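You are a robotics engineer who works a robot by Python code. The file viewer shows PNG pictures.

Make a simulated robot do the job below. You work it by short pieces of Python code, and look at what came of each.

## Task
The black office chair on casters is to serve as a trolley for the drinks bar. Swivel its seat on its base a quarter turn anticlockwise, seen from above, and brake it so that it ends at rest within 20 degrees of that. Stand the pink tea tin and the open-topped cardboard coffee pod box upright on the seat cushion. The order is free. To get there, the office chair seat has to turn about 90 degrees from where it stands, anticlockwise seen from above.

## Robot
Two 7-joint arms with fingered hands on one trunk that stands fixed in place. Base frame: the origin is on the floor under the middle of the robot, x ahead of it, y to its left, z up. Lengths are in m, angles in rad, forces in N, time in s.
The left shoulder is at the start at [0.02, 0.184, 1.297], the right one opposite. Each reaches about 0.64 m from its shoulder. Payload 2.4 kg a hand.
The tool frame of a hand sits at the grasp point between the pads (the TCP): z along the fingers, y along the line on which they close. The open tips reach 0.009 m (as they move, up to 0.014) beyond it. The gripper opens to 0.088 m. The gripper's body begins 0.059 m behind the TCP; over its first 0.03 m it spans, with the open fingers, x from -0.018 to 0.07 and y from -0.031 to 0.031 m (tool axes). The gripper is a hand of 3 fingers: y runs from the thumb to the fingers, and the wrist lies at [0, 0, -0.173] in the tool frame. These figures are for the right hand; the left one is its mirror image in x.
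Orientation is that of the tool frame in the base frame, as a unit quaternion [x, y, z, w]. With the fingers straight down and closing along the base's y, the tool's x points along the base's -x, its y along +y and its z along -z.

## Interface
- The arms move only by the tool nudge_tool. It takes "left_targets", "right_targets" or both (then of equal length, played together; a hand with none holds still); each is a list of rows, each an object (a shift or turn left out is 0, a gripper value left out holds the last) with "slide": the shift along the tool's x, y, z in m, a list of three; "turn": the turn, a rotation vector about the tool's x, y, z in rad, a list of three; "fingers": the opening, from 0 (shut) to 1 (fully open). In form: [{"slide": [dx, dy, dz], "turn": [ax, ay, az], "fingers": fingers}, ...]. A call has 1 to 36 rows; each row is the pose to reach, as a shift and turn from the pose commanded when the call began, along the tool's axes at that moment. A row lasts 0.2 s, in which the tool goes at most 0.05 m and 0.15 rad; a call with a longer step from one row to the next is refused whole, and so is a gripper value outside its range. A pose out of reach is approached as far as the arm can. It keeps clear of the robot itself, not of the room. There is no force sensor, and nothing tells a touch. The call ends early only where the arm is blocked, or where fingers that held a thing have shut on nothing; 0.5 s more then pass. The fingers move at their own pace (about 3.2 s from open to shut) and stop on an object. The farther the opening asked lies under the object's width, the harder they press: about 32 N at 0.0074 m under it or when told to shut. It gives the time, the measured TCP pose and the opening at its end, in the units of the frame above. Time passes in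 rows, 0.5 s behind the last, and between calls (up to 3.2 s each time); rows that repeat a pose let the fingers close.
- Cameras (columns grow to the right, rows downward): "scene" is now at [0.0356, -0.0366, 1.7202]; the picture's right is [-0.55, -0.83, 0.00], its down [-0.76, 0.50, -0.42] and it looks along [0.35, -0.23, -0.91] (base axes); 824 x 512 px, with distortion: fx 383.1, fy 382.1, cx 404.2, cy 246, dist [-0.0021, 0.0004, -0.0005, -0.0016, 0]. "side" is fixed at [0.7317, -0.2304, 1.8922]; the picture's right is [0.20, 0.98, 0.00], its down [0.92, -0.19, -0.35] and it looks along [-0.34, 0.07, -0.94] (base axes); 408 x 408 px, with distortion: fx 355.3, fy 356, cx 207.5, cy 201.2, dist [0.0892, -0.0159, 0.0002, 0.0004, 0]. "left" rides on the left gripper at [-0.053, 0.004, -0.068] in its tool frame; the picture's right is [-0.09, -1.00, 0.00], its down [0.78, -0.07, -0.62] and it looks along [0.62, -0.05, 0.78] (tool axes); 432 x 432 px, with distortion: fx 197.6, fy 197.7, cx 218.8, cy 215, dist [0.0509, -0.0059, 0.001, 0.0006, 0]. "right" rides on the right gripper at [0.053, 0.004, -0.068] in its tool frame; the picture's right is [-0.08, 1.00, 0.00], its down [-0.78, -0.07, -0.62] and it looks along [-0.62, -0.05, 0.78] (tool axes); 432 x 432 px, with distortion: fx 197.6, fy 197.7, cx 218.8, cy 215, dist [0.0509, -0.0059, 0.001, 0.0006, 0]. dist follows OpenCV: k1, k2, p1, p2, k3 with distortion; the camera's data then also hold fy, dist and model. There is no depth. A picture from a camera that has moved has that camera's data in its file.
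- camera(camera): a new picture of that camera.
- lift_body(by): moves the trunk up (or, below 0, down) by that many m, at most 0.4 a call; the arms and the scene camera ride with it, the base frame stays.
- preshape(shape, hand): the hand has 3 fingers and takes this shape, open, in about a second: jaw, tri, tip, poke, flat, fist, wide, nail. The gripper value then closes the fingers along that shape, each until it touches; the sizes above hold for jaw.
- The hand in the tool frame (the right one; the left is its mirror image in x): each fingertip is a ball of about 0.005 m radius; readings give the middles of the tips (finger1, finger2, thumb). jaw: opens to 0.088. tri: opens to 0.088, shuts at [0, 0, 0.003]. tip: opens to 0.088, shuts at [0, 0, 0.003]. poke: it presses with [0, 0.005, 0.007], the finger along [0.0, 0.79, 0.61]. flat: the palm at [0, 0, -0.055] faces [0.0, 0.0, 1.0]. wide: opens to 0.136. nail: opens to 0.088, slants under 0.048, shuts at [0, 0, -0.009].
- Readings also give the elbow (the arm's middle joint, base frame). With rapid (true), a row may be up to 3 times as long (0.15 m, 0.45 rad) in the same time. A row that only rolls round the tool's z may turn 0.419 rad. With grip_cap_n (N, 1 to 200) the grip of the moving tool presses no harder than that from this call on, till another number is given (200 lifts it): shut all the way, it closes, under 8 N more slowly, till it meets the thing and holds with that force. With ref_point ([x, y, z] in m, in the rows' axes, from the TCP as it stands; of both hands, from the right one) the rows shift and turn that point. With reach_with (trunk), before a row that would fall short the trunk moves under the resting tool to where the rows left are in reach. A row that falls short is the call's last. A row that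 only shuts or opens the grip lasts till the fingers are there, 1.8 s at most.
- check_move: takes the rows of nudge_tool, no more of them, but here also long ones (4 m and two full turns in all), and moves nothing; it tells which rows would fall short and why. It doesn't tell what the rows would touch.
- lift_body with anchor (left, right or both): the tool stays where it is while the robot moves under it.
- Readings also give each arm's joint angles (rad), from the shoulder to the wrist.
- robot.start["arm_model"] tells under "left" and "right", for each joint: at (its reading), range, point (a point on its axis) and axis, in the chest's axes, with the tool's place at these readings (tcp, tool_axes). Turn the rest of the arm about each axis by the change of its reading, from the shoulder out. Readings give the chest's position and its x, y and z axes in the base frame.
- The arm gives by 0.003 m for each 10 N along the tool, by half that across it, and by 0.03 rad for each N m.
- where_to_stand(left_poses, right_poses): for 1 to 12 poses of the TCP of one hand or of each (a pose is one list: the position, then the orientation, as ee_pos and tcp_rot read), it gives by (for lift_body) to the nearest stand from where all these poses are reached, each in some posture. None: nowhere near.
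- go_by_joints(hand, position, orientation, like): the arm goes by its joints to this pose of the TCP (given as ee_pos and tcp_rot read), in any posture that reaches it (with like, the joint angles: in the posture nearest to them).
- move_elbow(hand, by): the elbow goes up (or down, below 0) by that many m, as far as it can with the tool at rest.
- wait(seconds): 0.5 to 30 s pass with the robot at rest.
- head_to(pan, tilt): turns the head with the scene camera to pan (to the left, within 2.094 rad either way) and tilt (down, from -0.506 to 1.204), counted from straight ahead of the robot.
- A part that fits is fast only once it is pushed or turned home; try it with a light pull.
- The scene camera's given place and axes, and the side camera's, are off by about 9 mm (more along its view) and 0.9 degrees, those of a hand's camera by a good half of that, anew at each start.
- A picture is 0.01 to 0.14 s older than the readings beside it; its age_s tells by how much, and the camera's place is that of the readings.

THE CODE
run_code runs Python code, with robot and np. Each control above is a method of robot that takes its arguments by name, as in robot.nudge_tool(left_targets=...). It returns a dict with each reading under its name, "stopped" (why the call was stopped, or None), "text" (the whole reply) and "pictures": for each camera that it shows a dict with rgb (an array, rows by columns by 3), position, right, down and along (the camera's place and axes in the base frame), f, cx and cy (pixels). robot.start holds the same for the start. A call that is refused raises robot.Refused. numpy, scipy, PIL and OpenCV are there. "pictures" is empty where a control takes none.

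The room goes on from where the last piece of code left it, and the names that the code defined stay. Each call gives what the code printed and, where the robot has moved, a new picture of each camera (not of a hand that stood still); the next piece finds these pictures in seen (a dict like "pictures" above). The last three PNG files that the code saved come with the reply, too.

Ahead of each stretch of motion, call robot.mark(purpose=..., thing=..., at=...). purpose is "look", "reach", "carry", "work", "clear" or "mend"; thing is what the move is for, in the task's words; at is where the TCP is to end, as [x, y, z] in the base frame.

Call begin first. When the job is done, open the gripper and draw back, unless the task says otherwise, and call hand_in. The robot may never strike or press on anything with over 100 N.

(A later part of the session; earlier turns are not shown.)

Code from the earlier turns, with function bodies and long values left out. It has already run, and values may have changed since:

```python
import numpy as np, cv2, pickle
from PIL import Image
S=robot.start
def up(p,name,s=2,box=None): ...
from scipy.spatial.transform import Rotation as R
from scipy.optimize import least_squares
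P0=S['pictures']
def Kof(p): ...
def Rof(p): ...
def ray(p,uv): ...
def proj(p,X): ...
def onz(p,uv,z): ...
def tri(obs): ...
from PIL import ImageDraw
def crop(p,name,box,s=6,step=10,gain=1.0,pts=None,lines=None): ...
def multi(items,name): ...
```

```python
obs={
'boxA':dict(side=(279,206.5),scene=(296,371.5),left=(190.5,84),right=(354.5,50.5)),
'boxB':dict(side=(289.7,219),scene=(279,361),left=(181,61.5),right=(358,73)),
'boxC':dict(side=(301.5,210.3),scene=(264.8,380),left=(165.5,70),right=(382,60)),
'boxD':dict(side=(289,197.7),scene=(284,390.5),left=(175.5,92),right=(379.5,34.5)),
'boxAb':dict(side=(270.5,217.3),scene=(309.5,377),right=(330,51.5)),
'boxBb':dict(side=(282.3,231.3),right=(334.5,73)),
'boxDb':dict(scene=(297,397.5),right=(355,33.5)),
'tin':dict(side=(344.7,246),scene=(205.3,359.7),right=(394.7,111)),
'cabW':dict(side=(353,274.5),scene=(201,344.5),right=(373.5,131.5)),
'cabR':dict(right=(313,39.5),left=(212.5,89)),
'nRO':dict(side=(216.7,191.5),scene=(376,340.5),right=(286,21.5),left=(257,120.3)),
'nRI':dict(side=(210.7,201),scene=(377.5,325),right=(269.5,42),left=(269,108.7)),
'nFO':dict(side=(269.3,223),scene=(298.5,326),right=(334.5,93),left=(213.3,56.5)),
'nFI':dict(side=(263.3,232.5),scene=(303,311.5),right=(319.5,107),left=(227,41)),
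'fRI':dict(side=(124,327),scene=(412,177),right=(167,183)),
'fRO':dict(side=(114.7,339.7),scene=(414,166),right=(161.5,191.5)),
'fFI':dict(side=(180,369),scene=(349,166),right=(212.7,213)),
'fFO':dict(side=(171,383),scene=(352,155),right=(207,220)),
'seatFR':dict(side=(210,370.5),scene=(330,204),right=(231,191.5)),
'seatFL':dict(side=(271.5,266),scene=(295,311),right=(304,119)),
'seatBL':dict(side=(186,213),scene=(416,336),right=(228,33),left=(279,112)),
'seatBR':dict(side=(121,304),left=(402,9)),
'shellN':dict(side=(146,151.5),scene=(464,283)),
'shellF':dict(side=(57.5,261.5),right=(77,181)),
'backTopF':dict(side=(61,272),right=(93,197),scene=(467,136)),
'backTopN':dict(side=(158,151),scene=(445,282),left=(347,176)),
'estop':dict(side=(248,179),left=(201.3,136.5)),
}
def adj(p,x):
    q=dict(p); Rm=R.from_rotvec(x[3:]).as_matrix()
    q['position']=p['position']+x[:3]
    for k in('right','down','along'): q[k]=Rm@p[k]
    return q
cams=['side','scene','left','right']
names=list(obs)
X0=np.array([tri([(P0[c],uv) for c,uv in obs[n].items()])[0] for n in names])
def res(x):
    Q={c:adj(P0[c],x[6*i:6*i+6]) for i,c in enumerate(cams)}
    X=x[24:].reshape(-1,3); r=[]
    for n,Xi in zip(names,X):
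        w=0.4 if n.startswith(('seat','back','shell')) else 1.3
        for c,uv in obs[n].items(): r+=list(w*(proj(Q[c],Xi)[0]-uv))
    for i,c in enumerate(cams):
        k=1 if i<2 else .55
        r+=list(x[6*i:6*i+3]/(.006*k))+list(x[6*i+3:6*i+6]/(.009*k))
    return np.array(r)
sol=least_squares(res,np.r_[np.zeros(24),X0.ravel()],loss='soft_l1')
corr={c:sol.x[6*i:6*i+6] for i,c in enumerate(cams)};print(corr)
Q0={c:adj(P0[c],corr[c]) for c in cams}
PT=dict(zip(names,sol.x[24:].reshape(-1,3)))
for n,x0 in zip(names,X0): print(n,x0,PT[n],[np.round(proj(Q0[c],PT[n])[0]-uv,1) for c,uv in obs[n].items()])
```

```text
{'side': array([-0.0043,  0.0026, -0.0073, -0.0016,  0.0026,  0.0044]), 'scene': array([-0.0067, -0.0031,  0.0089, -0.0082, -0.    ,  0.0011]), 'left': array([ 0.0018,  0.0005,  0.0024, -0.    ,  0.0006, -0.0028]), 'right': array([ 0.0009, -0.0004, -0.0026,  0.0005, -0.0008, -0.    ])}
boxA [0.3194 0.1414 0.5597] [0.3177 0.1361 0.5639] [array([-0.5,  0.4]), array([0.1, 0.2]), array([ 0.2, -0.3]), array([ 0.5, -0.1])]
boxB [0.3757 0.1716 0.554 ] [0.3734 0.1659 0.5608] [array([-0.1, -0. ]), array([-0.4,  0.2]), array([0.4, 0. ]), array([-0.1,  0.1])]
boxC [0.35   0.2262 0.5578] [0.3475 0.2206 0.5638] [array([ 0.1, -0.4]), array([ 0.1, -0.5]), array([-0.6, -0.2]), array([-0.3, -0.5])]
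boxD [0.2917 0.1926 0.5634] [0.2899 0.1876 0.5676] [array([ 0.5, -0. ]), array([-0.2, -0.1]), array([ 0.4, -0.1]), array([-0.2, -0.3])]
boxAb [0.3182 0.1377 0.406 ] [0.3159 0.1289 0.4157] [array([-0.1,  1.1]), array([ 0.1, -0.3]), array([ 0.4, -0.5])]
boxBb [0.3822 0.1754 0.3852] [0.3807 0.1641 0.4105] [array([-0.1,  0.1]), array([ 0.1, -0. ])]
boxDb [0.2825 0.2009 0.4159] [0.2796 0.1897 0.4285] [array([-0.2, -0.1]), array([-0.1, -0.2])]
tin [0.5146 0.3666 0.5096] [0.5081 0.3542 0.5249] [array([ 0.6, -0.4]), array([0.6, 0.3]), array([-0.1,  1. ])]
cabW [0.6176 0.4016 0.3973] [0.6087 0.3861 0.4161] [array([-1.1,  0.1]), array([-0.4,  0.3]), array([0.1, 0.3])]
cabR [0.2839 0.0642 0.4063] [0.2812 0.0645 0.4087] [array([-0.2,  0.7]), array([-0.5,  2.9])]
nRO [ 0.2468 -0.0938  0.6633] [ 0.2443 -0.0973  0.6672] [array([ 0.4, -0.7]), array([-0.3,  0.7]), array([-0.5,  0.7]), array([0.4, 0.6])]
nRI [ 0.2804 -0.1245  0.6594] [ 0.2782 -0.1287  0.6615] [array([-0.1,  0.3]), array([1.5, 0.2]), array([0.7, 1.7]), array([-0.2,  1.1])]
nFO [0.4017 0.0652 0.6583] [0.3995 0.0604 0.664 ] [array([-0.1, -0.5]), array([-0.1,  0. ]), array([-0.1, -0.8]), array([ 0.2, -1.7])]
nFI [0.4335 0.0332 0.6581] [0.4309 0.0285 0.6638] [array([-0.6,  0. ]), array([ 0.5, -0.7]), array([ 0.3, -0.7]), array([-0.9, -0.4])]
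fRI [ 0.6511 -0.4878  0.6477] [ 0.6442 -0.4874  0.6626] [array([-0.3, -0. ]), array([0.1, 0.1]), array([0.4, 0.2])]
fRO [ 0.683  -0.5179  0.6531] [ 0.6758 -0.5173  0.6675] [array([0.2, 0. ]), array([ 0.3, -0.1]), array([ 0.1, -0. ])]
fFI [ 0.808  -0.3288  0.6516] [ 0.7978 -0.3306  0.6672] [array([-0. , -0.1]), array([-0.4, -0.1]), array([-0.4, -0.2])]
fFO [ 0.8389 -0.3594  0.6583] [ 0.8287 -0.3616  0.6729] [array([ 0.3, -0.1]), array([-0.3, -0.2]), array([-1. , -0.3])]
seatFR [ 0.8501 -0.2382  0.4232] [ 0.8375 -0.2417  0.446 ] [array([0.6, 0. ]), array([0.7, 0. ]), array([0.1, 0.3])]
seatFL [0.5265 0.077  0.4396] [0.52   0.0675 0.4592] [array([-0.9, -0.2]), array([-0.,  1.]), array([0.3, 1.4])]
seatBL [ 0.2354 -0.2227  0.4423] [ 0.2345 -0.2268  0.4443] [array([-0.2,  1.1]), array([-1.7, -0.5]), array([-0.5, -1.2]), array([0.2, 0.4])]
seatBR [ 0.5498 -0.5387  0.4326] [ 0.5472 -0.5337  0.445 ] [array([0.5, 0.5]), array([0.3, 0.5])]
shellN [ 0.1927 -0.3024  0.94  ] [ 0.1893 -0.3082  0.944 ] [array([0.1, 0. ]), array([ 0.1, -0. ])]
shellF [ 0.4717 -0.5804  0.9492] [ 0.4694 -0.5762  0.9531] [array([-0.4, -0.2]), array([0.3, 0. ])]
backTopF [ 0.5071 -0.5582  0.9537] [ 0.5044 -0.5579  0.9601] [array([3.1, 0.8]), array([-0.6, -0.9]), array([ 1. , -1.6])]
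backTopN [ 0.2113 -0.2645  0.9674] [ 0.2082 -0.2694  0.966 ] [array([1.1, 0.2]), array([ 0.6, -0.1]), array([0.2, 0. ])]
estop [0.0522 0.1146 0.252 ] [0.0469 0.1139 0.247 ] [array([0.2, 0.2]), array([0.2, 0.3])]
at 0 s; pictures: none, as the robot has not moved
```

```python
def Tof(r,h): return np.array(r[h+'_ee_pos']),R.from_quat(r[h+'_tcp_rot']).as_matrix()
p,Rm=Tof(S,'left')
def tool_on_x(uv,x):
    o,d=ray(P0['left'],uv); o=Rm.T@(o-p); d=Rm.T@d
    return o+d*(x-o[0])/d[0]
for uv,x in [((115,203),-.017),((114,241),-.018),((336,228),-.009),((340,264),-.01),((122,190),-.008),((325,215),0),
             ((135,190),-.008),((140,250),-.008),((160,290),-.008),((172,318),-.008),((312,220),0),((311,262),0),((300,295),0),((289,328),0)]:
    print(uv,tool_on_x(uv,x))
# tin lid outline
for c,L in dict(side=[(343,232.3),(359.5,244.3),(347,260.3),(330.5,247.3)],scene=[(201.5,343.3),(223,351),(209.5,376),(188.5,368.5)]).items():
    X=np.array([onz(Q0[c],uv,.525) for uv in L]); print(c,X.mean(0))
    for i in range(4):
        e=X[(i+1)%4]-X[i]; print(np.linalg.norm(e),np.degrees(np.arctan2(e[1],e[0])))
for c,uv,z in [('side',(152,333),.06),('side',(203,218),.05),('right',(245,10),.05),('right',(249,47),.06),('scene',(381,335),.1),('scene',(383,356),.09),('side',(236,229),.05),('side',(257,206),.05),('side',(188,212),.05)]:
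    X=onz(Q0[c],uv,z); d=X[:2]-[.535,-.232]; print(c,uv,X,np.linalg.norm(d),np.degrees(np.arctan2(d[1],d[0])))
print('wall',[onz(Q0['side'],uv,0) for uv in [(328,286),(272,399)]],[onz(Q0['scene'],uv,0) for uv in [(243,352),(328,120)]])
multi([(P0['side'],(175,190,275,260),8,10,1.8),(P0['side'],(130,310,190,380),8,10,1.8)],'a.png')
multi([(P0['scene'],(290,300,430,380),6,10,2.2),(P0['right'],(215,0,315,90),6,10,2.2)],'b.png')
multi([(P0['side'],(110,85,195,155),8,10,1.),(P0['left'],(185,20,295,135),6,10,2.2)],'c.png')
```

```text
(115, 203) [-0.017   0.0308 -0.0224]
(114, 241) [-0.018   0.0247 -0.0376]
(336, 228) [-0.009  -0.0394 -0.0174]
(340, 264) [-0.01   -0.0323 -0.0338]
(122, 190) [-0.008   0.0385 -0.0017]
(325, 215) [ 0.     -0.0478  0.0019]
(135, 190) [-0.008   0.0338 -0.001 ]
(140, 250) [-0.008   0.0226 -0.0313]
(160, 290) [-0.008   0.0144 -0.0429]
(172, 318) [-0.008   0.0105 -0.0491]
(312, 220) [ 0.     -0.0403 -0.0024]
(311, 262) [-0.     -0.0312 -0.0254]
(300, 295) [ 0.     -0.0234 -0.0376]
(289, 328) [ 0.     -0.0176 -0.0466]
side [0.5093 0.3525 0.525 ]
0.07274100688946936 38.16282057846061
0.08348791440145592 -53.276478447400386
0.07388333136156772 -143.39645276916934
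0.08151443504140526 125.90454631561117
scene [0.5098 0.3541 0.525 ]
0.07447741272772514 -141.6814027357605
0.077552290919568 127.45258360997413
0.07075415848782936 38.83626225020329
0.07822438933712295 -49.81038218794989
side (152, 333) [ 0.6572 -0.4873  0.06  ] 0.2830153791537843 -64.41304513287974
side (203, 218) [ 0.1399 -0.139   0.05  ] 0.4059036943138461 166.75224477094997
right (245, 10) [ 0.1505 -0.131   0.05  ] 0.3975752406702541 165.28336485941875
right (249, 47) [ 0.273 -0.112  0.06 ] 0.28815140090026775 155.37980600416503
scene (381, 335) [ 0.3692 -0.1604  0.1   ] 0.18062601422971386 156.65531671925032
scene (383, 356) [ 0.2925 -0.1218  0.09  ] 0.2663856912239173 155.5695394871734
side (236, 229) [0.2352 0.0224 0.05  ] 0.3932370907872533 139.68414873549818
side (257, 206) [0.1304 0.1644 0.05  ] 0.5663913690636462 135.58862450767924
side (188, 212) [ 0.0901 -0.2126  0.05  ] 0.4453065675887319 177.50597379309647
wall [array([0.6075, 0.4224, 0.    ]), array([1.0369, 0.0075, 0.    ])] [array([0.6603, 0.3778, 0.    ]), array([ 1.6359, -0.5786,  0.    ])]
at 0 s; pictures: a.png, b.png, c.png
```

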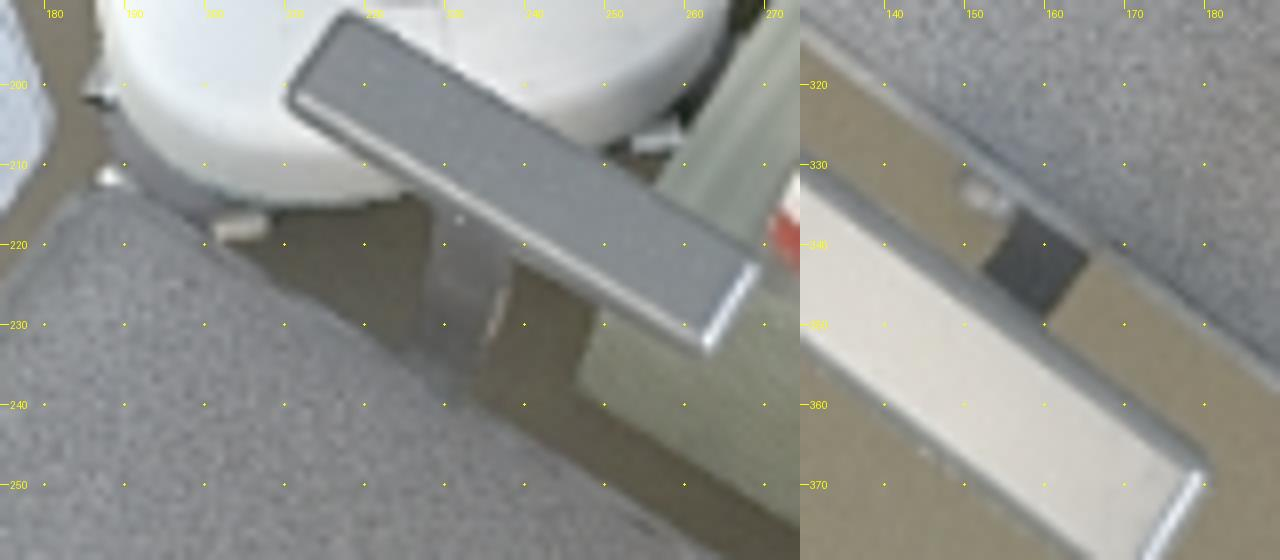

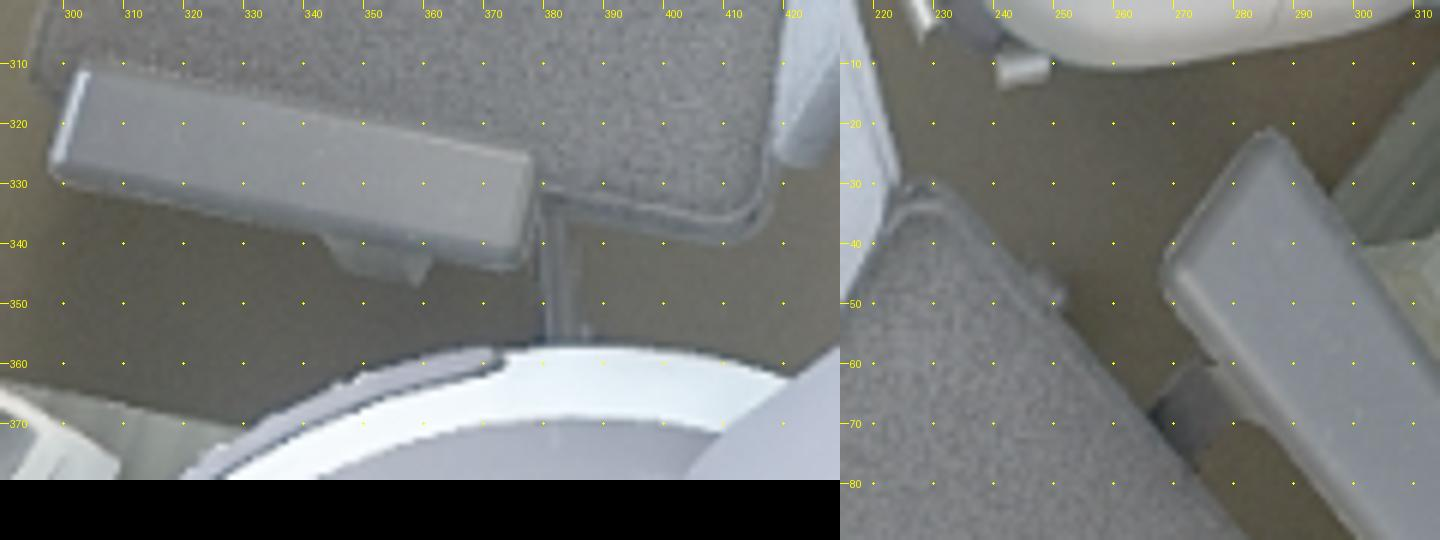

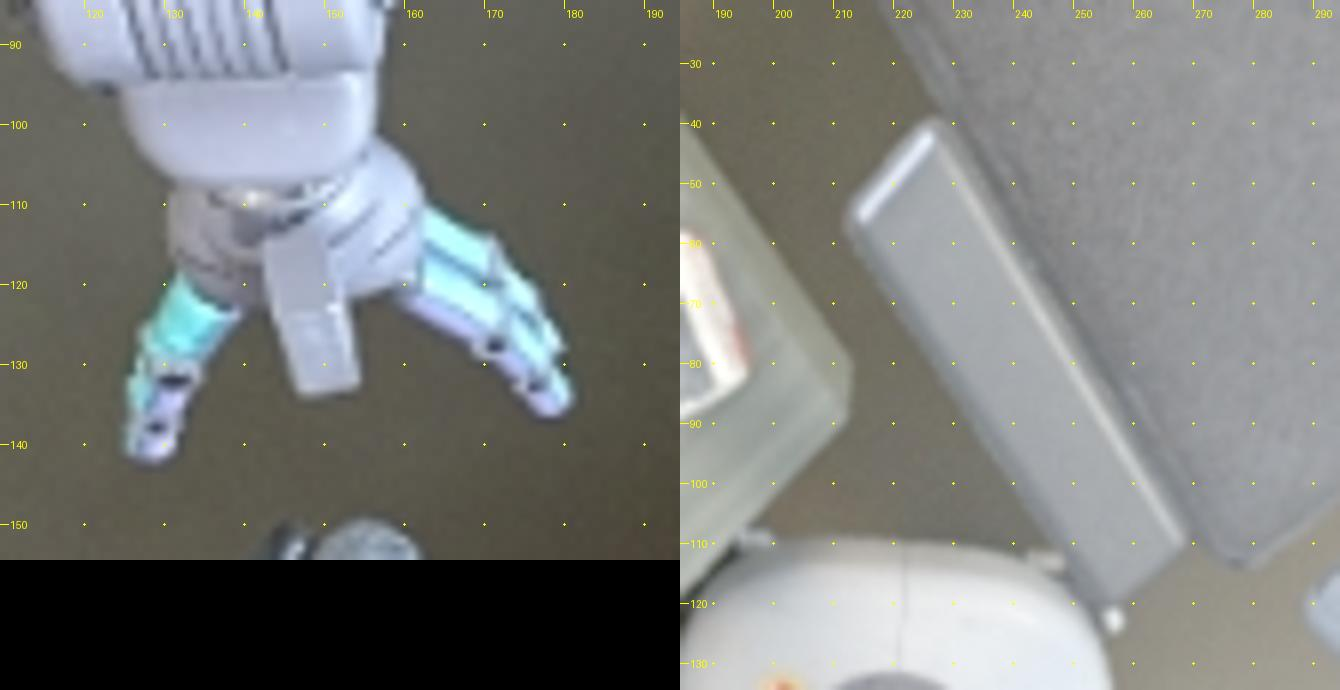

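```python
AM=S['arm_model']
def fk(h,q,cz):
    m=AM[h]; Rm=np.eye(3); t=np.zeros(3); pts=[]
    for i in range(7):
        p=np.array(m['point'][i]); a=np.array(m['axis'][i]); a=a/np.linalg.norm(a)
        pts.append(Rm@p+t)
        Ri=R.from_rotvec(a*(q[i]-m['at'][i])).as_matrix()
        t=t+Rm@(p-Ri@p); Rm=Rm@Ri
    c=np.array([0,0,cz])
    return Rm@np.array(m['tcp'])+t+c, Rm@np.array(m['tool_axes']).T, np.array(pts)+c
def ori(az,pitch):
    a,t=np.radians([az,pitch])
    z=np.array([np.cos(t)*np.cos(a),np.cos(t)*np.sin(a),-np.sin(t)]); y=np.array([-np.sin(a),np.cos(a),0])
    return np.c_[np.cross(y,z),y,z]
def ik(h,p,Rm,cz,q0,w=0.002,marg=0.03):
    lo,hi=np.array(AM[h]['range']).T
    def f(q):
        a,b,_=fk(h,q,cz); return np.r_[a-p,0.2*R.from_matrix(b@Rm.T).as_rotvec(),w*(q-q0)]
    s=least_squares(f,np.clip(q0,lo+marg+1e-3,hi-marg-1e-3),bounds=(lo+marg,hi-marg))
    return s.x,np.linalg.norm(s.fun[:6]),fk(h,s.x,cz)[2][3]
def pose(p,Rm): return [float(v) for v in list(p)+list(R.from_matrix(Rm).as_quat())]
C=np.array([.535,-.232]); u=lambda a:np.array([np.cos(np.radians(a)),np.sin(np.radians(a))])
cz=.787
q=np.array(S['right_joint angles'])
AX=np.array([.531,-.236])
g=np.array([.338,-.034])+.02*u(45.5)
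RP=[]
for a in range(0,91,15):
    Rz=R.from_euler('z',a,degrees=True).as_matrix()
    p=np.r_[AX+Rz[:2,:2]@(g-AX),.655]; Rm=ori(-134.5+a,90)
    q,e,el=ik('right',p,Rm,cz,q); print(a,p,q,round(e,4),el); RP.append(pose(p,Rm))
print(robot.where_to_stand(right_poses=RP)['text'])
q=np.array(S['left_joint angles'])
for pit in (40,45,50,55):
  print('pitch',pit)
  for n,p,az in [('box',np.r_[np.array([.332,.178])+.012*u(-61),.548],-61),
               ('boxpl',np.r_[C+(.21-.095-.012)*u(135)-.05*u(45),.59],-58),
               ('tin',np.r_[np.array([.509,.354])+.012*u(38),.512],38),
               ('tinpl',np.r_[C+(.21-.095-.012)*u(135)+.07*u(45),.555],-35)]:
    qq,e,el=ik('left',p,ori(az,pit),cz,q); print(n,p,qq,round(e,4),el,robot.where_to_stand(left_poses=[pose(p,ori(az,pit))]).get('by'))
```

```text
0 [ 0.352  -0.0197  0.655 ] [ 2.4717 -0.3714  0.2759  1.4965  0.1342 -0.9037  1.1406] 0.0001 [ 0.1762 -0.0908  0.9444]
15 [ 0.3021 -0.0734  0.655 ] [ 2.6481 -0.1833  0.3276  1.9253 -0.0006 -0.6928  0.8892] 0.0 [ 0.1521 -0.1324  0.9814]
30 [ 0.2679 -0.1382  0.655 ] [ 2.7542  0.0266  0.2269  2.2006 -0.201  -0.5772  0.6233] 0.0 [ 0.1336 -0.1847  0.9992]
45 [ 0.2515 -0.2096  0.655 ] [ 2.8337  0.2461  0.0093  2.2975 -0.4463 -0.5758  0.3063] 0.0 [ 0.1148 -0.2423  1.0005]
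60 [ 0.2542 -0.2829  0.655 ] [ 2.8892  0.4738 -0.1958  2.1904 -0.6471 -0.6927 -0.0748] 0.0 [ 0.097  -0.2979  0.9847]
75 [ 0.2758 -0.3529  0.655 ] [ 2.8668  0.6875 -0.2549  1.907  -0.7467 -0.8783 -0.4991] 0.0 [ 0.093  -0.3412  0.9543]
90 [ 0.3147 -0.415   0.655 ] [ 2.6552  0.833  -0.1091  1.4689 -0.7482 -1.0788 -0.9627] 0.0 [ 0.1168 -0.3632  0.9155]
by: -0.4
pitch 40
box [0.3378 0.1675 0.548 ] [ 1.4008  1.2456  1.2183  1.9557  1.9973  0.344  -2.4167] 0.0002 [0.1165 0.4032 0.7615] -0.4
boxpl [ 0.4268 -0.1945  0.59  ] [ 1.5805 -0.2947  1.055   0.8878  1.6852  0.321  -1.2809] 0.0001 [0.2421 0.0931 0.7765] -0.5
tin [0.5185 0.3614 0.512 ] [1.467  0.555  0.8337 0.893  0.8384 0.6686 0.2173] 0.0001 [0.2302 0.294  0.7476] None
tinpl [ 0.5117 -0.1097  0.555 ] [ 1.456  -0.3038  0.8675  0.5434  1.7039  0.3034 -1.0764] 0.0001 [0.2386 0.0938 0.745 ] None
pitch 45
box [0.3378 0.1675 0.548 ] [ 1.5631  1.2056  1.0712  1.9732  1.8359  0.3792 -2.1982] 0.0001 [0.1265 0.3996 0.7739] -0.4
boxpl [ 0.4268 -0.1945  0.59  ] [ 1.563  -0.3374  1.1119  0.7808  1.8167  0.4669 -1.4573] 0.0001 [0.2375 0.0831 0.774 ] None
tin [0.5185 0.3614 0.512 ] [1.5024 0.521  0.7518 0.8278 1.116  0.6071 0.0307] 0.0001 [0.2342 0.2879 0.7534] None
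tinpl [ 0.5117 -0.1097  0.555 ] [ 1.3721 -0.3714  1.1043  0.3091  1.7941  0.4915 -1.4375] 0.0016 [0.2275 0.0758 0.7334] None
pitch 50
box [0.3378 0.1675 0.548 ] [ 1.6696  1.159   0.9849  1.9835  1.7203  0.4363 -2.0277] 0.0001 [0.1363 0.3948 0.7842] -0.4
boxpl [ 0.4268 -0.1945  0.59  ] [ 1.4387 -0.3714  1.4352  0.6422  1.5563  0.7196 -1.5553] 0.0011 [0.2308 0.0734 0.7557] None
tin [0.5185 0.3614 0.512 ] [ 1.5167  0.4774  0.6728  0.7286  1.4591  0.5724 -0.2271] 0.0001 [0.2382 0.2798 0.7549] None
tinpl [ 0.5117 -0.1097  0.555 ] [ 1.354  -0.3714  1.3564  0.2905  1.5654  0.6232 -1.4605] 0.009 [0.2271 0.0737 0.7359] None
pitch 55
box [0.3378 0.1675 0.548 ] [ 1.7354  1.1098  0.9424  1.9867  1.6476  0.5092 -1.9029] 0.0001 [0.1459 0.3892 0.7926] -0.4
boxpl [ 0.4268 -0.1945  0.59  ] [ 1.4141 -0.3714  1.5526  0.6469  1.4365  0.841  -1.5504] 0.0099 [0.2304 0.0732 0.7535] None
tin [0.5185 0.3614 0.512 ] [ 1.4745  0.447   0.7256  0.5712  1.7342  0.628  -0.5384] 0.0 [0.24   0.2721 0.7463] None
tinpl [ 0.5117 -0.1097  0.555 ] [ 1.3609 -0.3714  1.4462  0.2936  1.4917  0.7193 -1.4666] 0.0173 [0.2278 0.0734 0.7396] None
at 0 s; pictures: scene, side
```

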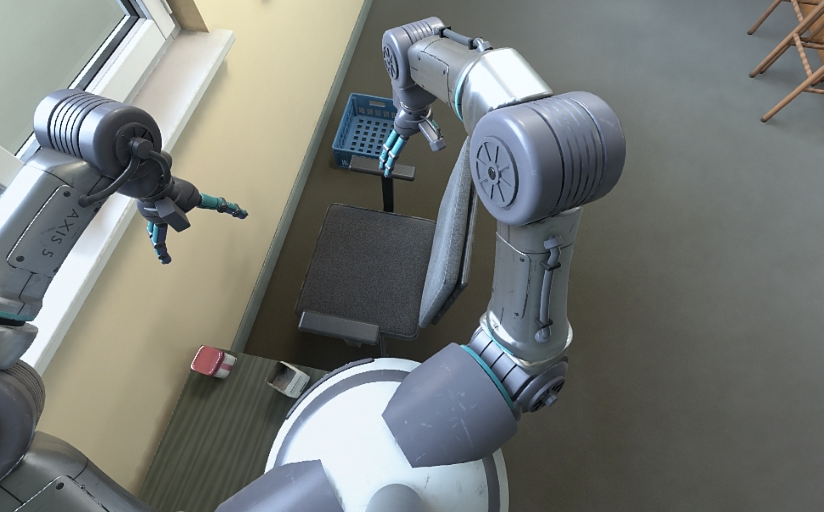

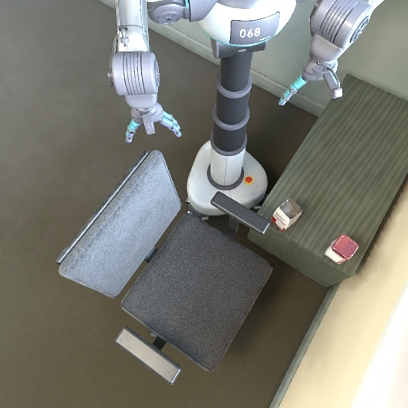

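```python
from scipy.spatial.transform import Slerp
CMD={h:Tof(S,h) for h in('left','right')}
def row(h,p,Rm,f=None,base=None):
    p0,R0=base or CMD[h]
    d=dict(slide=[float(v) for v in R0.T@(np.array(p)-p0)],turn=[float(v) for v in R.from_matrix(R0.T@Rm).as_rotvec()])
    if f is not None: d['fingers']=float(f)
    return d
up51=np.array([0,0,.51])
for pit in (25,35,45,50):
  print('pitch',pit)
  for n,p,az in [('box',np.r_[np.array([.332,.178])+.012*u(-61),.548],-61),
               ('boxpl',np.r_[C+(.21-.095-.012)*u(135)-.05*u(45),.59],-58),
               ('tin',np.r_[np.array([.509,.354])+.012*u(38),.512],38),
               ('tinpl',np.r_[C+(.21-.095-.012)*u(135)+.07*u(45),.555],-35)]:
    r=robot.check_move(left_targets=[row('left',[.31,.22,1.14],ori(-61,pit)),row('left',p+up51,ori(az,pit))]); print(n,r['text'],'|',robot.where_to_stand(left_poses=[pose(p,ori(az,pit))])['text'])
print(r)
```

```text
pitch 25
box left hand would fall short: row 2 (row 2: joint 1 at its end (1 is at the shoulder); short by 0.067 m and 0.017 rad; another posture of the arm reaches the last pose; with reach_with the robot looks for a place from which the rows are in reach)
left fingertips at the last pose, as now bent (base frame): [[0.383, 0.185, 1.064], [0.379, 0.191, 1.049], [0.294, 0.141, 1.056]] | by: -0.5
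boxpl left hand would fall short: row 2 (row 2: joint 7 at its end (1 is at the shoulder); short by 0.418 m and 0.052 rad; another posture of the arm reaches the last pose; with reach_with the robot looks for a place from which the rows are in reach)
left fingertips at the last pose, as now bent (base frame): [[0.47, -0.174, 1.106], [0.466, -0.169, 1.091], [0.384, -0.224, 1.099]] | by: -0.5
tin left hand would fall short: row 2 (row 2: joint 5 at its end (1 is at the shoulder); short by 0.089 m and 0.576 rad; another posture of the arm reaches the last pose; with reach_with the robot looks for a place from which the rows are in reach)
left fingertips at the last pose, as now bent (base frame): [[0.492, 0.403, 1.028], [0.487, 0.399, 1.013], [0.551, 0.323, 1.02]] | by: -0.5
tinpl left hand would fall short: row 2 (row 2: joint 1 at its end (1 is at the shoulder); short by 0.37 m and 0.436 rad; another posture of the arm reaches the last pose; with reach_with the robot looks for a place from which the rows are in reach)
left fingertips at the last pose, as now bent (base frame): [[0.543, -0.074, 1.071], [0.538, -0.07, 1.056], [0.484, -0.153, 1.064]] | by: None
pitch 35
box every row is in reach
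left fingertips at the last pose, as now bent (base frame): [[0.383, 0.185, 1.063], [0.379, 0.193, 1.049], [0.294, 0.141, 1.056]] | by: -0.4
boxpl every row is in reach
left fingertips at the last pose, as now bent (base frame): [[0.47, -0.175, 1.105], [0.466, -0.167, 1.092], [0.384, -0.224, 1.098]] | by: -0.5
tin every row is in reach
left fingertips at the last pose, as now bent (base frame): [[0.493, 0.404, 1.027], [0.486, 0.398, 1.013], [0.55, 0.323, 1.02]] | by: -0.5
tinpl every row is in reach
left fingertips at the last pose, as now bent (base frame): [[0.544, -0.074, 1.07], [0.537, -0.069, 1.056], [0.483, -0.153, 1.063]] | by: None
pitch 45
box every row is in reach
left fingertips at the last pose, as now bent (base frame): [[0.383, 0.184, 1.061], [0.378, 0.194, 1.05], [0.294, 0.141, 1.056]] | by: -0.4
boxpl every row is in reach
left fingertips at the last pose, as now bent (base frame): [[0.471, -0.176, 1.103], [0.465, -0.166, 1.092], [0.384, -0.223, 1.098]] | by: None
tin every row is in reach
left fingertips at the last pose, as now bent (base frame): [[0.494, 0.404, 1.025], [0.485, 0.397, 1.014], [0.55, 0.323, 1.02]] | by: None
tinpl left hand would fall short: row 2 (row 2: the arm is stretched; short by 0.005 m and 0.0 rad; another posture of the arm reaches the last pose; with reach_with the robot looks for a place from which the rows are in reach)
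left fingertips at the last pose, as now bent (base frame): [[0.545, -0.075, 1.068], [0.535, -0.068, 1.057], [0.483, -0.152, 1.063]] | by: None
pitch 50
box every row is in reach
left fingertips at the last pose, as now bent (base frame): [[0.384, 0.184, 1.061], [0.378, 0.194, 1.05], [0.294, 0.141, 1.055]] | by: -0.4
boxpl every row is in reach
left fingertips at the last pose, as now bent (base frame): [[0.471, -0.176, 1.103], [0.464, -0.166, 1.092], [0.384, -0.223, 1.097]] | by: None
tin every row is in reach
left fingertips at the last pose, as now bent (base frame): [[0.494, 0.404, 1.025], [0.484, 0.397, 1.014], [0.55, 0.322, 1.019]] | by: None
tinpl left hand would fall short: row 2 (row 2: the arm is stretched; short by 0.014 m and 0.017 rad; the last pose is in reach with the trunk moved by -0.05 m; with reach_with the robot looks for a place from which the rows are in reach)
left fingertips at the last pose, as now bent (base frame): [[0.545, -0.075, 1.068], [0.535, -0.068, 1.057], [0.483, -0.152, 1.062]] | by: None
{'stopped': None, 'text': 'left hand would fall short: row 2 (row 2: the arm is stretched; short by 0.014 m and 0.017 rad; the last pose is in reach with the trunk moved by -0.05 m; with reach_with the robot looks for a place from which the rows are in reach)\nleft fingertips at the last pose, as now bent (base frame): [[0.545, -0.075, 1.068], [0.535, -0.068, 1.057], [0.483, -0.152, 1.062]]', 'left hand would fall short': 'row 2 (row 2: the arm is stretched; short by 0.014 m and 0.017 rad; the last pose is in reach with the trunk moved by -0.05 m; with reach_with the robot looks for a place from which the rows are in reach)', 'left fingertips at the last pose, as now bent (base frame)': [[0.545, -0.075, 1.068], [0.535, -0.068, 1.057], [0.483, -0.152,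 1.062]], 'pictures': {}}
at 0 s; pictures: scene, side
```

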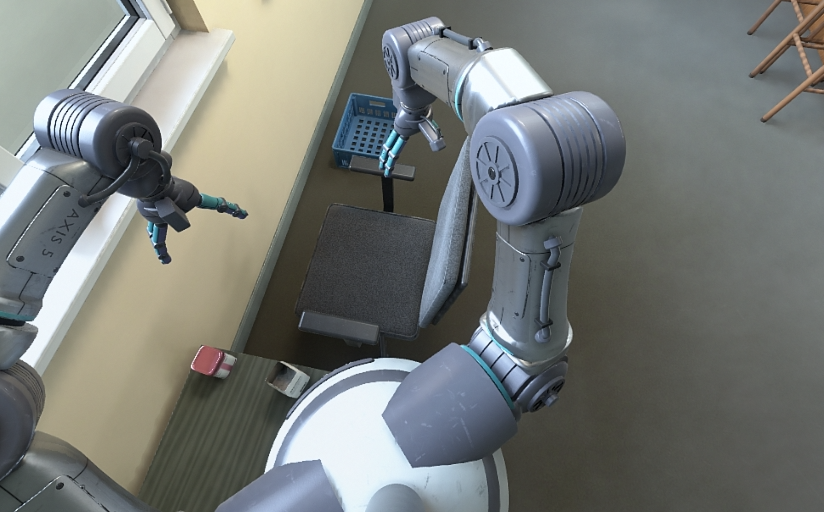

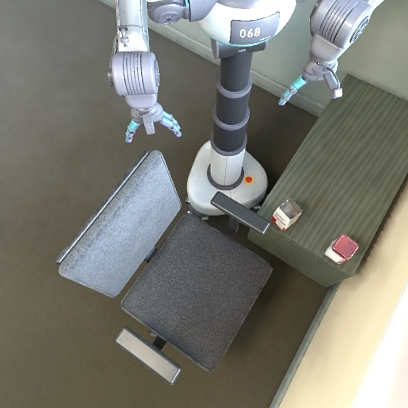

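```python
from scipy.interpolate import CubicSpline, PchipInterpolator
def ease(n,a=.25):
    t=np.linspace(0,1,401); v=np.clip(np.minimum(t,1-t)/a,0,1); s=np.r_[0,np.cumsum((v[1:]+v[:-1])/2)]; s/=s[-1]
    return np.interp(np.arange(1,n+1)/n,t,s)
def line(A,B,n,a=.25):
    sl=Slerp([0,1],R.from_matrix([A[1],B[1]]))
    return [(np.array(A[0])+(np.array(B[0])-A[0])*s,sl(min(s,1)).as_matrix()) for s in ease(n,a)]
def rows(h,path,f=None):
    fs=f if isinstance(f,(list,np.ndarray)) else [f]*len(path)
    return [row(h,p,Rm,ff) for (p,Rm),ff in zip(path,fs)]
def steps(h,path):
    P=[CMD[h]]+path
    return max(np.linalg.norm(a[0]-b[0]) for a,b in zip(P,P[1:])),max(R.from_matrix(a[1].T@b[1]).magnitude() for a,b in zip(P,P[1:]))
def show(r):
    print('stopped',r['stopped'],'t',r['time_s'],'chest',r['chest position'],r['trunk travel left (down, up)'])
    for h in('left','right'):
        p,Rm=Tof(r,h); print(h,p,'err',p-CMD[h][0],R.from_matrix(Rm@CMD[h][1].T).as_rotvec(),'open',r[h+'_opening'],'q',r[h+'_joint angles'],'elbow',r[h+'_elbow'])
def go(left=None,right=None,fl=None,fr=None,check=False,**kw):
    global LAST
    a={}
    if left: a['left_targets']=rows('left',left,fl)
    if right: a['right_targets']=rows('right',right,fr)
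    if check: return robot.check_move(**a)['text']
    r=robot.nudge_tool(**a,**kw)
    if left: CMD['left']=left[-1]
    if right: CMD['right']=right[-1]
    LAST=r; show(r)
    if r['stopped'] or 'short' in r['text']: print(r['text'])
    return r
g=np.array([.338,-.034])
def arc(a,z,g=g,az0=-134.5,ax=AX):
    Rz=R.from_euler('z',a,degrees=True).as_matrix()
    return np.r_[ax+Rz[:2,:2]@(g-ax),z],ori(az0+a,90)
pr=line(CMD['right'],arc(0,.735+.51),21,.22)
pl=line(CMD['left'],(np.array([.308,.222,.635+.51]),ori(-61,48)),21,.22)
print(steps('right',pr),steps('left',pl))
print(go(pl,pr,check=True))
ext=[arc(a,.655+.51) for a in range(0,91,10)]+[arc(90,.76+.51)]
print(go(pl+[pl[-1]]*len(ext),pr+ext,check=True))
# window sill
nW=np.array([.695,.719,0])
for uv in [(222,60),(209,31)]:
    o,d=ray(Q0['scene'],uv); print(o+d*(.726-o@nW)/(d@nW))
```

```text
(np.float64(0.014154819698201471), 0.14331305518512696) (np.float64(0.015548136970862879), 0.07776912317642735)
every row is in reach
left fingertips at the last pose, as now bent (base frame): [[0.354, 0.238, 1.148], [0.348, 0.249, 1.137], [0.264, 0.196, 1.143]]
right fingertips at the last pose, as now bent (base frame): [[0.379, -0.062, 1.242], [0.367, -0.074, 1.242], [0.302, 0.001, 1.243]]
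every row is in reach
left fingertips at the last pose, as now bent (base frame): [[0.354, 0.238, 1.148], [0.348, 0.249, 1.137], [0.264, 0.196, 1.143]]
right fingertips at the last pose, as now bent (base frame): [[0.358, -0.388, 1.267], [0.369, -0.399, 1.267], [0.294, -0.464, 1.268]]
[ 1.1912 -0.1417  0.9   ]
[ 1.1948 -0.1451  0.9925]
at 0 s; pictures: scene, side
```

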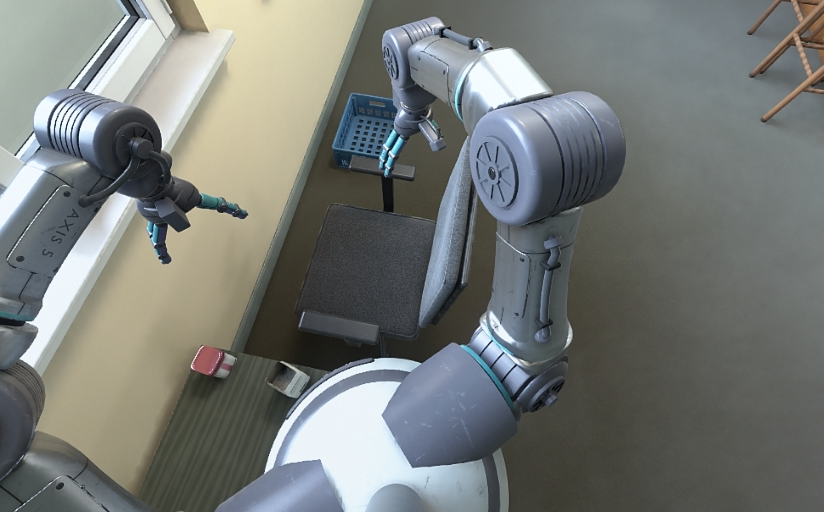

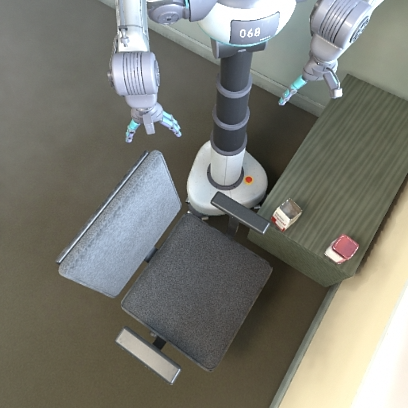

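```python
robot.mark(purpose="reach",thing="office chair armrest",at=[0.338,-0.034,0.655])
r=go(pl,pr,fl=1.0,fr=list(np.linspace(1,.85,21)))
P1={c:robot.camera(camera=c)['pictures'][c] for c in cams}; R1=r
def lift(by,**kw):
    global LAST
    z0=LAST['chest position'][2]
    r=robot.lift_body(by=by,**kw)
    for h in CMD: CMD[h]=(CMD[h][0]+[0,0,by],CMD[h][1])
    LAST=r; show(r); return r
if not r['stopped'] and r['right_elbow'][1]>-.17:
    r=lift(-.4)
```

```text
stopped None t 4.6 chest [0.0002, -0.0005, 1.297] [-0.51, 0.32]
left [0.3072 0.2215 1.1455] err [-0.0008 -0.0005  0.0005] [-0.0023 -0.0008  0.0039] open 0.088 q [2.0, 1.538, 1.03, 2.126, 1.948, 0.84, -2.231] elbow [0.0523, 0.423, 1.2955]
right [ 0.3357 -0.0327  1.2445] err [-0.0023  0.0013 -0.0005] [-0.0008  0.0018  0.0033] open 0.075 q [2.663, -0.213, 0.393, 1.504, -0.003, -1.119, 1.22] elbow [0.1483, -0.1234, 1.494]
stopped None t 10.2 chest [-0.0002, 0.0004, 0.897] [-0.11, 0.72]
left [0.3085 0.2234 0.7462] err [0.0005 0.0014 0.0012] [-0.0023 -0.0008  0.0039] open 0.088 q [1.991, 1.538, 1.042, 2.122, 1.951, 0.843, -2.232] elbow [0.0547, 0.4256, 0.8965]
right [ 0.3374 -0.0332  0.8446] err [-0.0006  0.0008 -0.0004] [-0.0008  0.0018  0.007 ] open 0.0749 q [2.663, -0.213, 0.394, 1.503, -0.003, -1.121, 1.22] elbow [0.1465, -0.1248, 1.0905]
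at 10 s; pictures: scene, right, left, side
```

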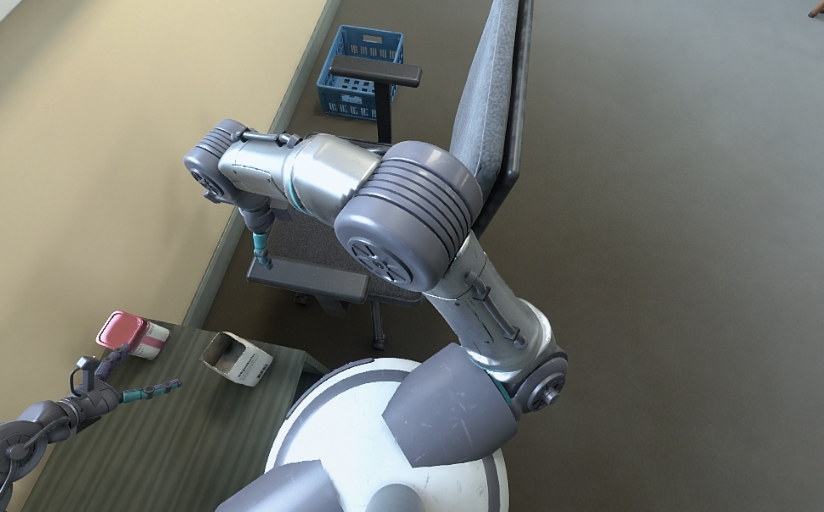

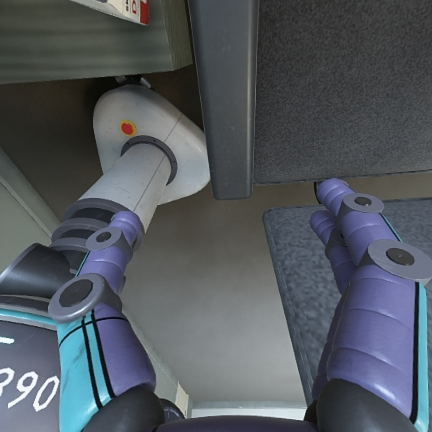

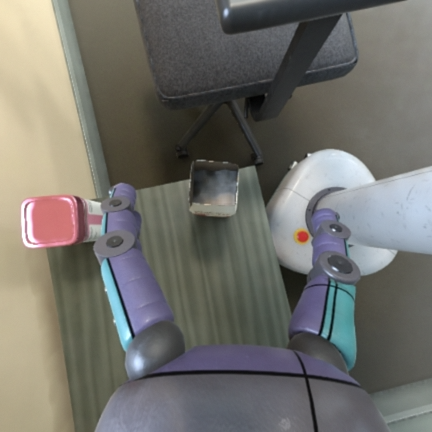

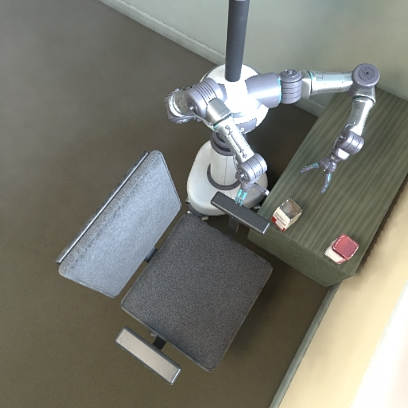

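```python
P2=dict(seen); R2=LAST
def cadj(p,c):
    # carry the start correction over in camera axes
    M=Rof(p).T@Rof(P0[c]); x=corr[c]
    return adj(p,np.r_[M@x[:3],M@x[3:]])
Q2={c:cadj(P2[c],c) for c in cams}
allp=np.array(list(PT.values()))
def vis(q,X):
    X=np.array(X); return proj(q,X[((X-q['position'])@q['along'])/np.linalg.norm(X-q['position'],axis=1)>.5])
crop(Q2['left'],'a.png',(0,0,380,280),4,20,1.4,pts=vis(Q2['left'],allp))
crop(Q2['right'],'b.png',(60,0,400,280),4,20,1.4,pts=vis(Q2['right'],allp))
crop(Q2['scene'],'c.png',(80,220,440,420),4,20,1.6,pts=vis(Q2['scene'],allp))
print(LAST['right_fingertips'])
```

```text
[[0.008, 0.0429, 0.0039], [-0.008, 0.0415, 0.0037], [0.0003, -0.0434, 0.0036]]
at 10 s; pictures: a.png, b.png, c.png
```

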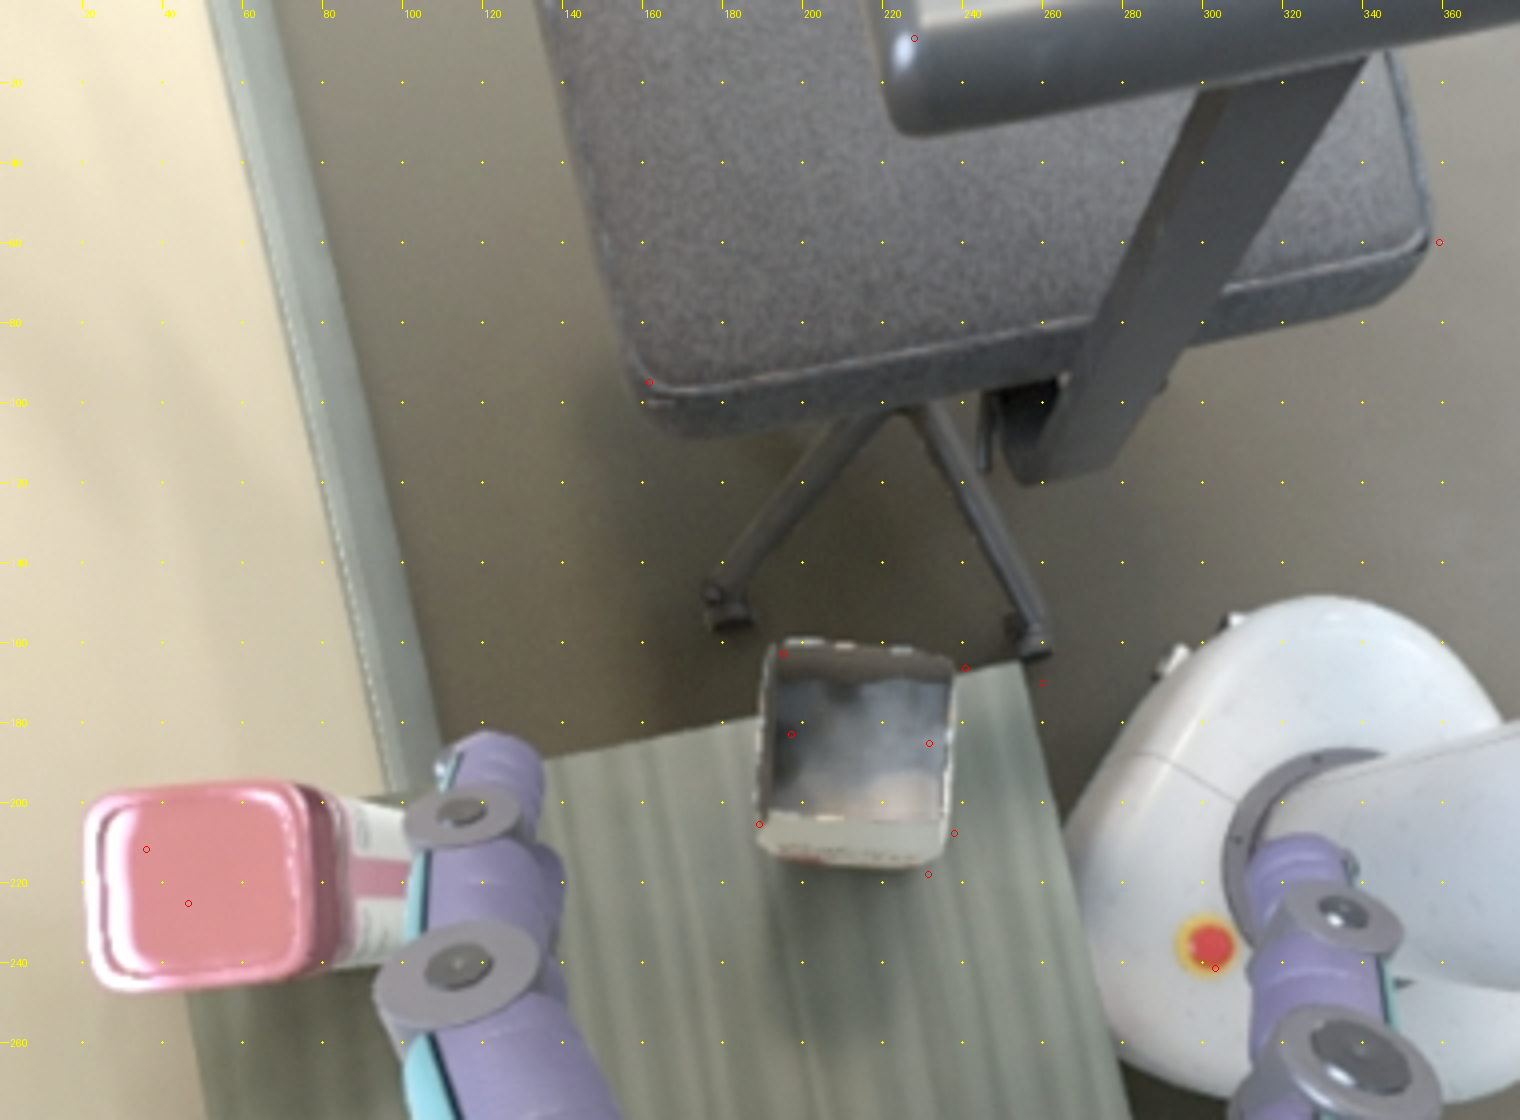

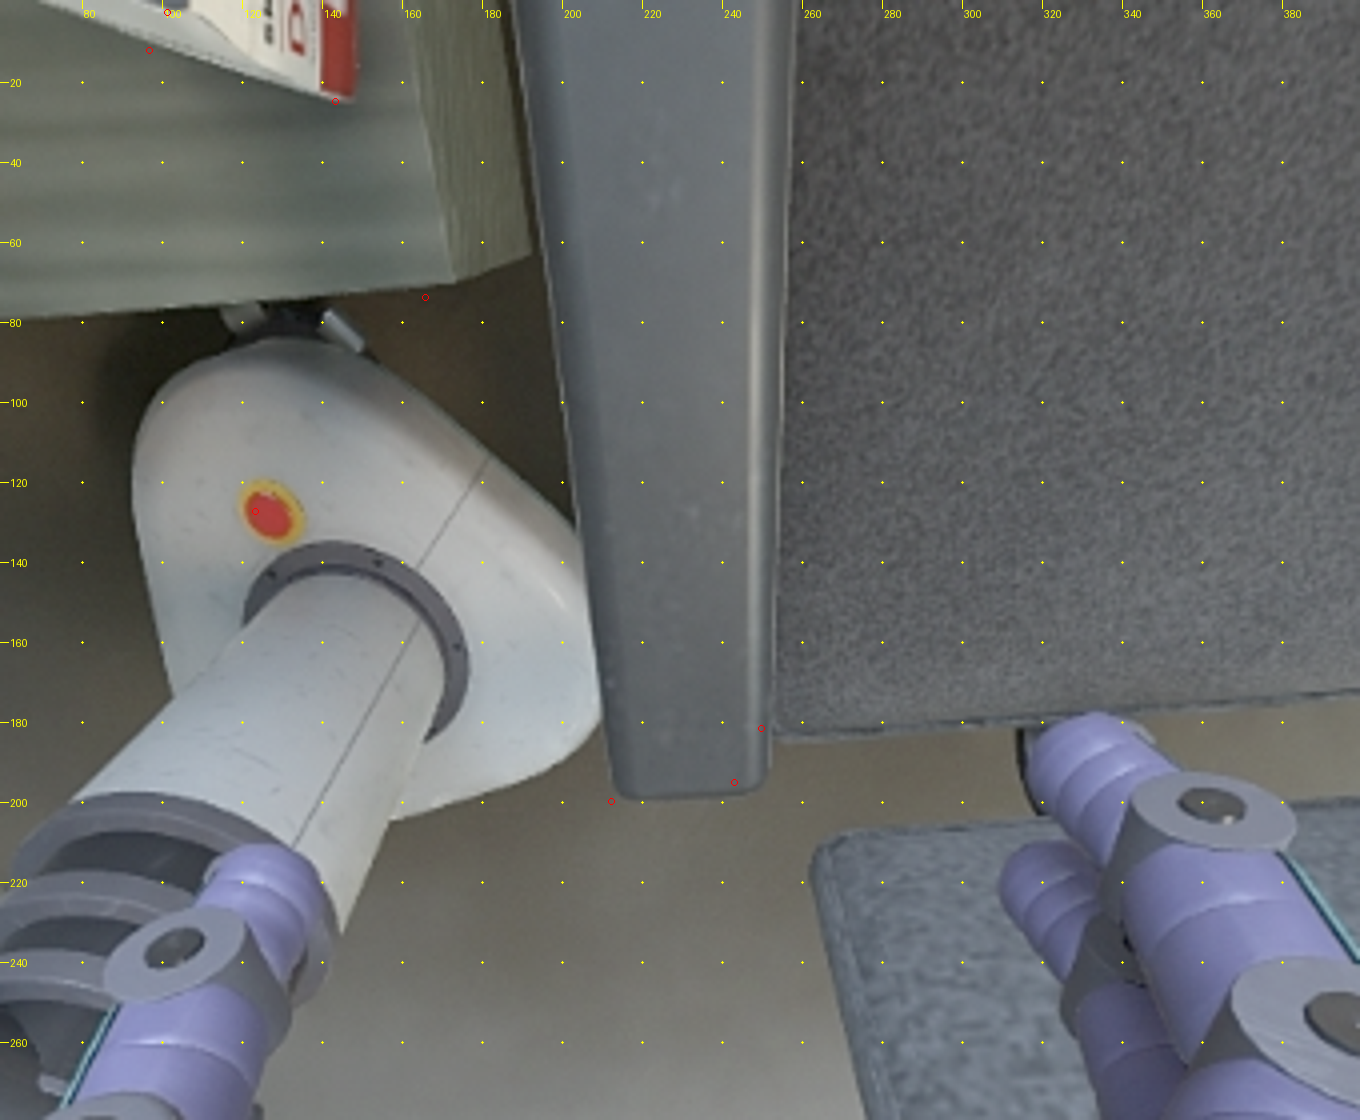

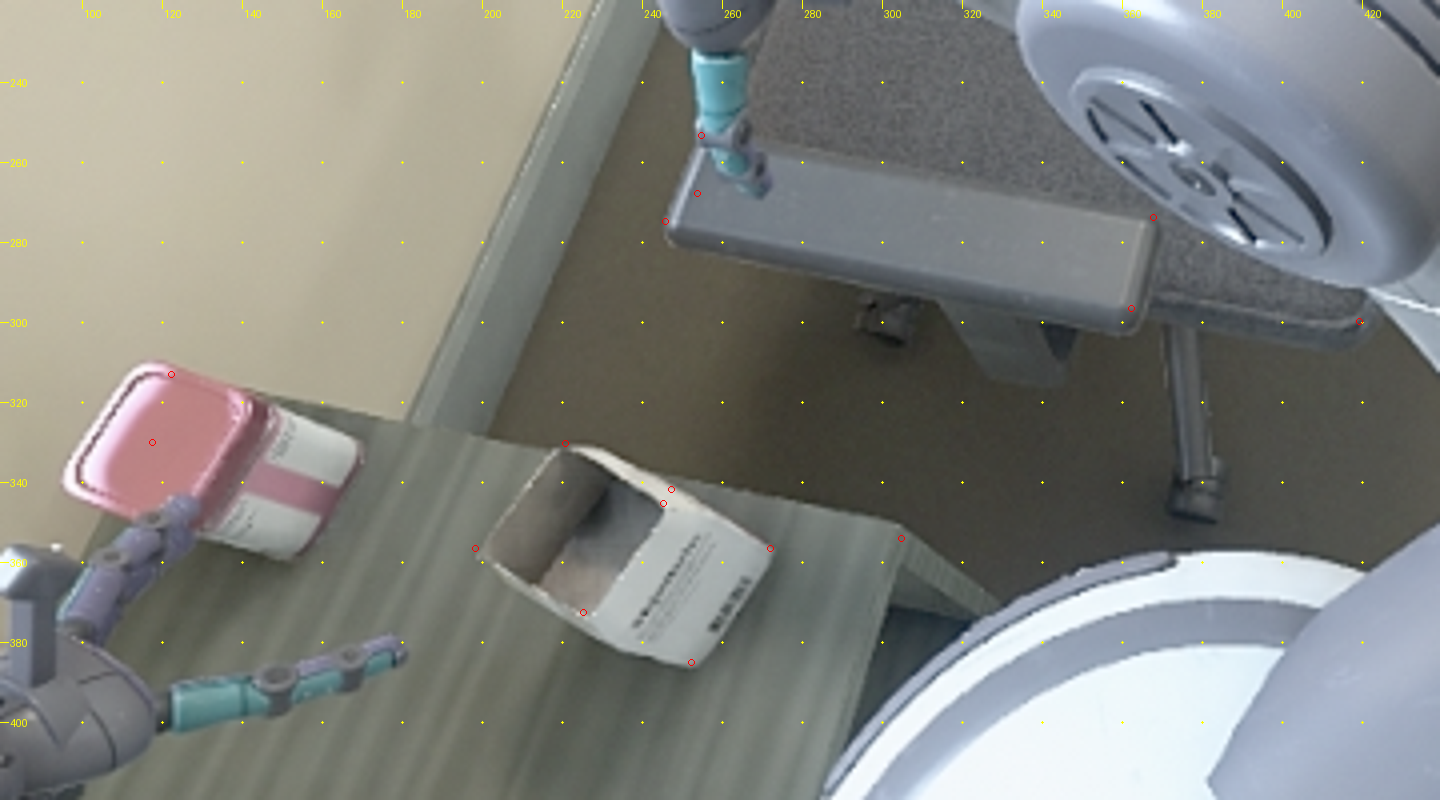

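```python
r=lift(-.11)
P3={c:robot.camera(camera=c)['pictures'][c] for c in cams}; R3=r
Q3={c:cadj(P3[c],c) for c in cams}
crop(Q3['left'],'a.png',(0,0,380,300),4,20,1.4,pts=vis(Q3['left'],allp))
crop(Q3['right'],'b.png',(60,0,400,300),4,20,1.4,pts=vis(Q3['right'],allp))
crop(Q3['scene'],'c.png',(40,200,440,420),4,20,1.6,pts=vis(Q3['scene'],allp))
```

```text
stopped None t 12.1 chest [0.0002, -0.0001, 0.7845] [0.0, 0.83]
left [0.3079 0.2217 0.635 ] err [-0.0001 -0.0003  0.    ] [-0.0023 -0.0008  0.0039] open 0.088 q [1.977, 1.536, 1.059, 2.121, 1.951, 0.845, -2.231] elbow [0.051, 0.4222, 0.7859]
right [ 0.3381 -0.0325  0.7365] err [0.0001 0.0015 0.0015] [0.0018 0.0008 0.007 ] open 0.0749 q [2.663, -0.211, 0.396, 1.499, -0.007, -1.124, 1.222] elbow [0.1456, -0.1235, 0.9813]
at 12 s; pictures: scene, right, left, side, a.png, b.png, c.png
```

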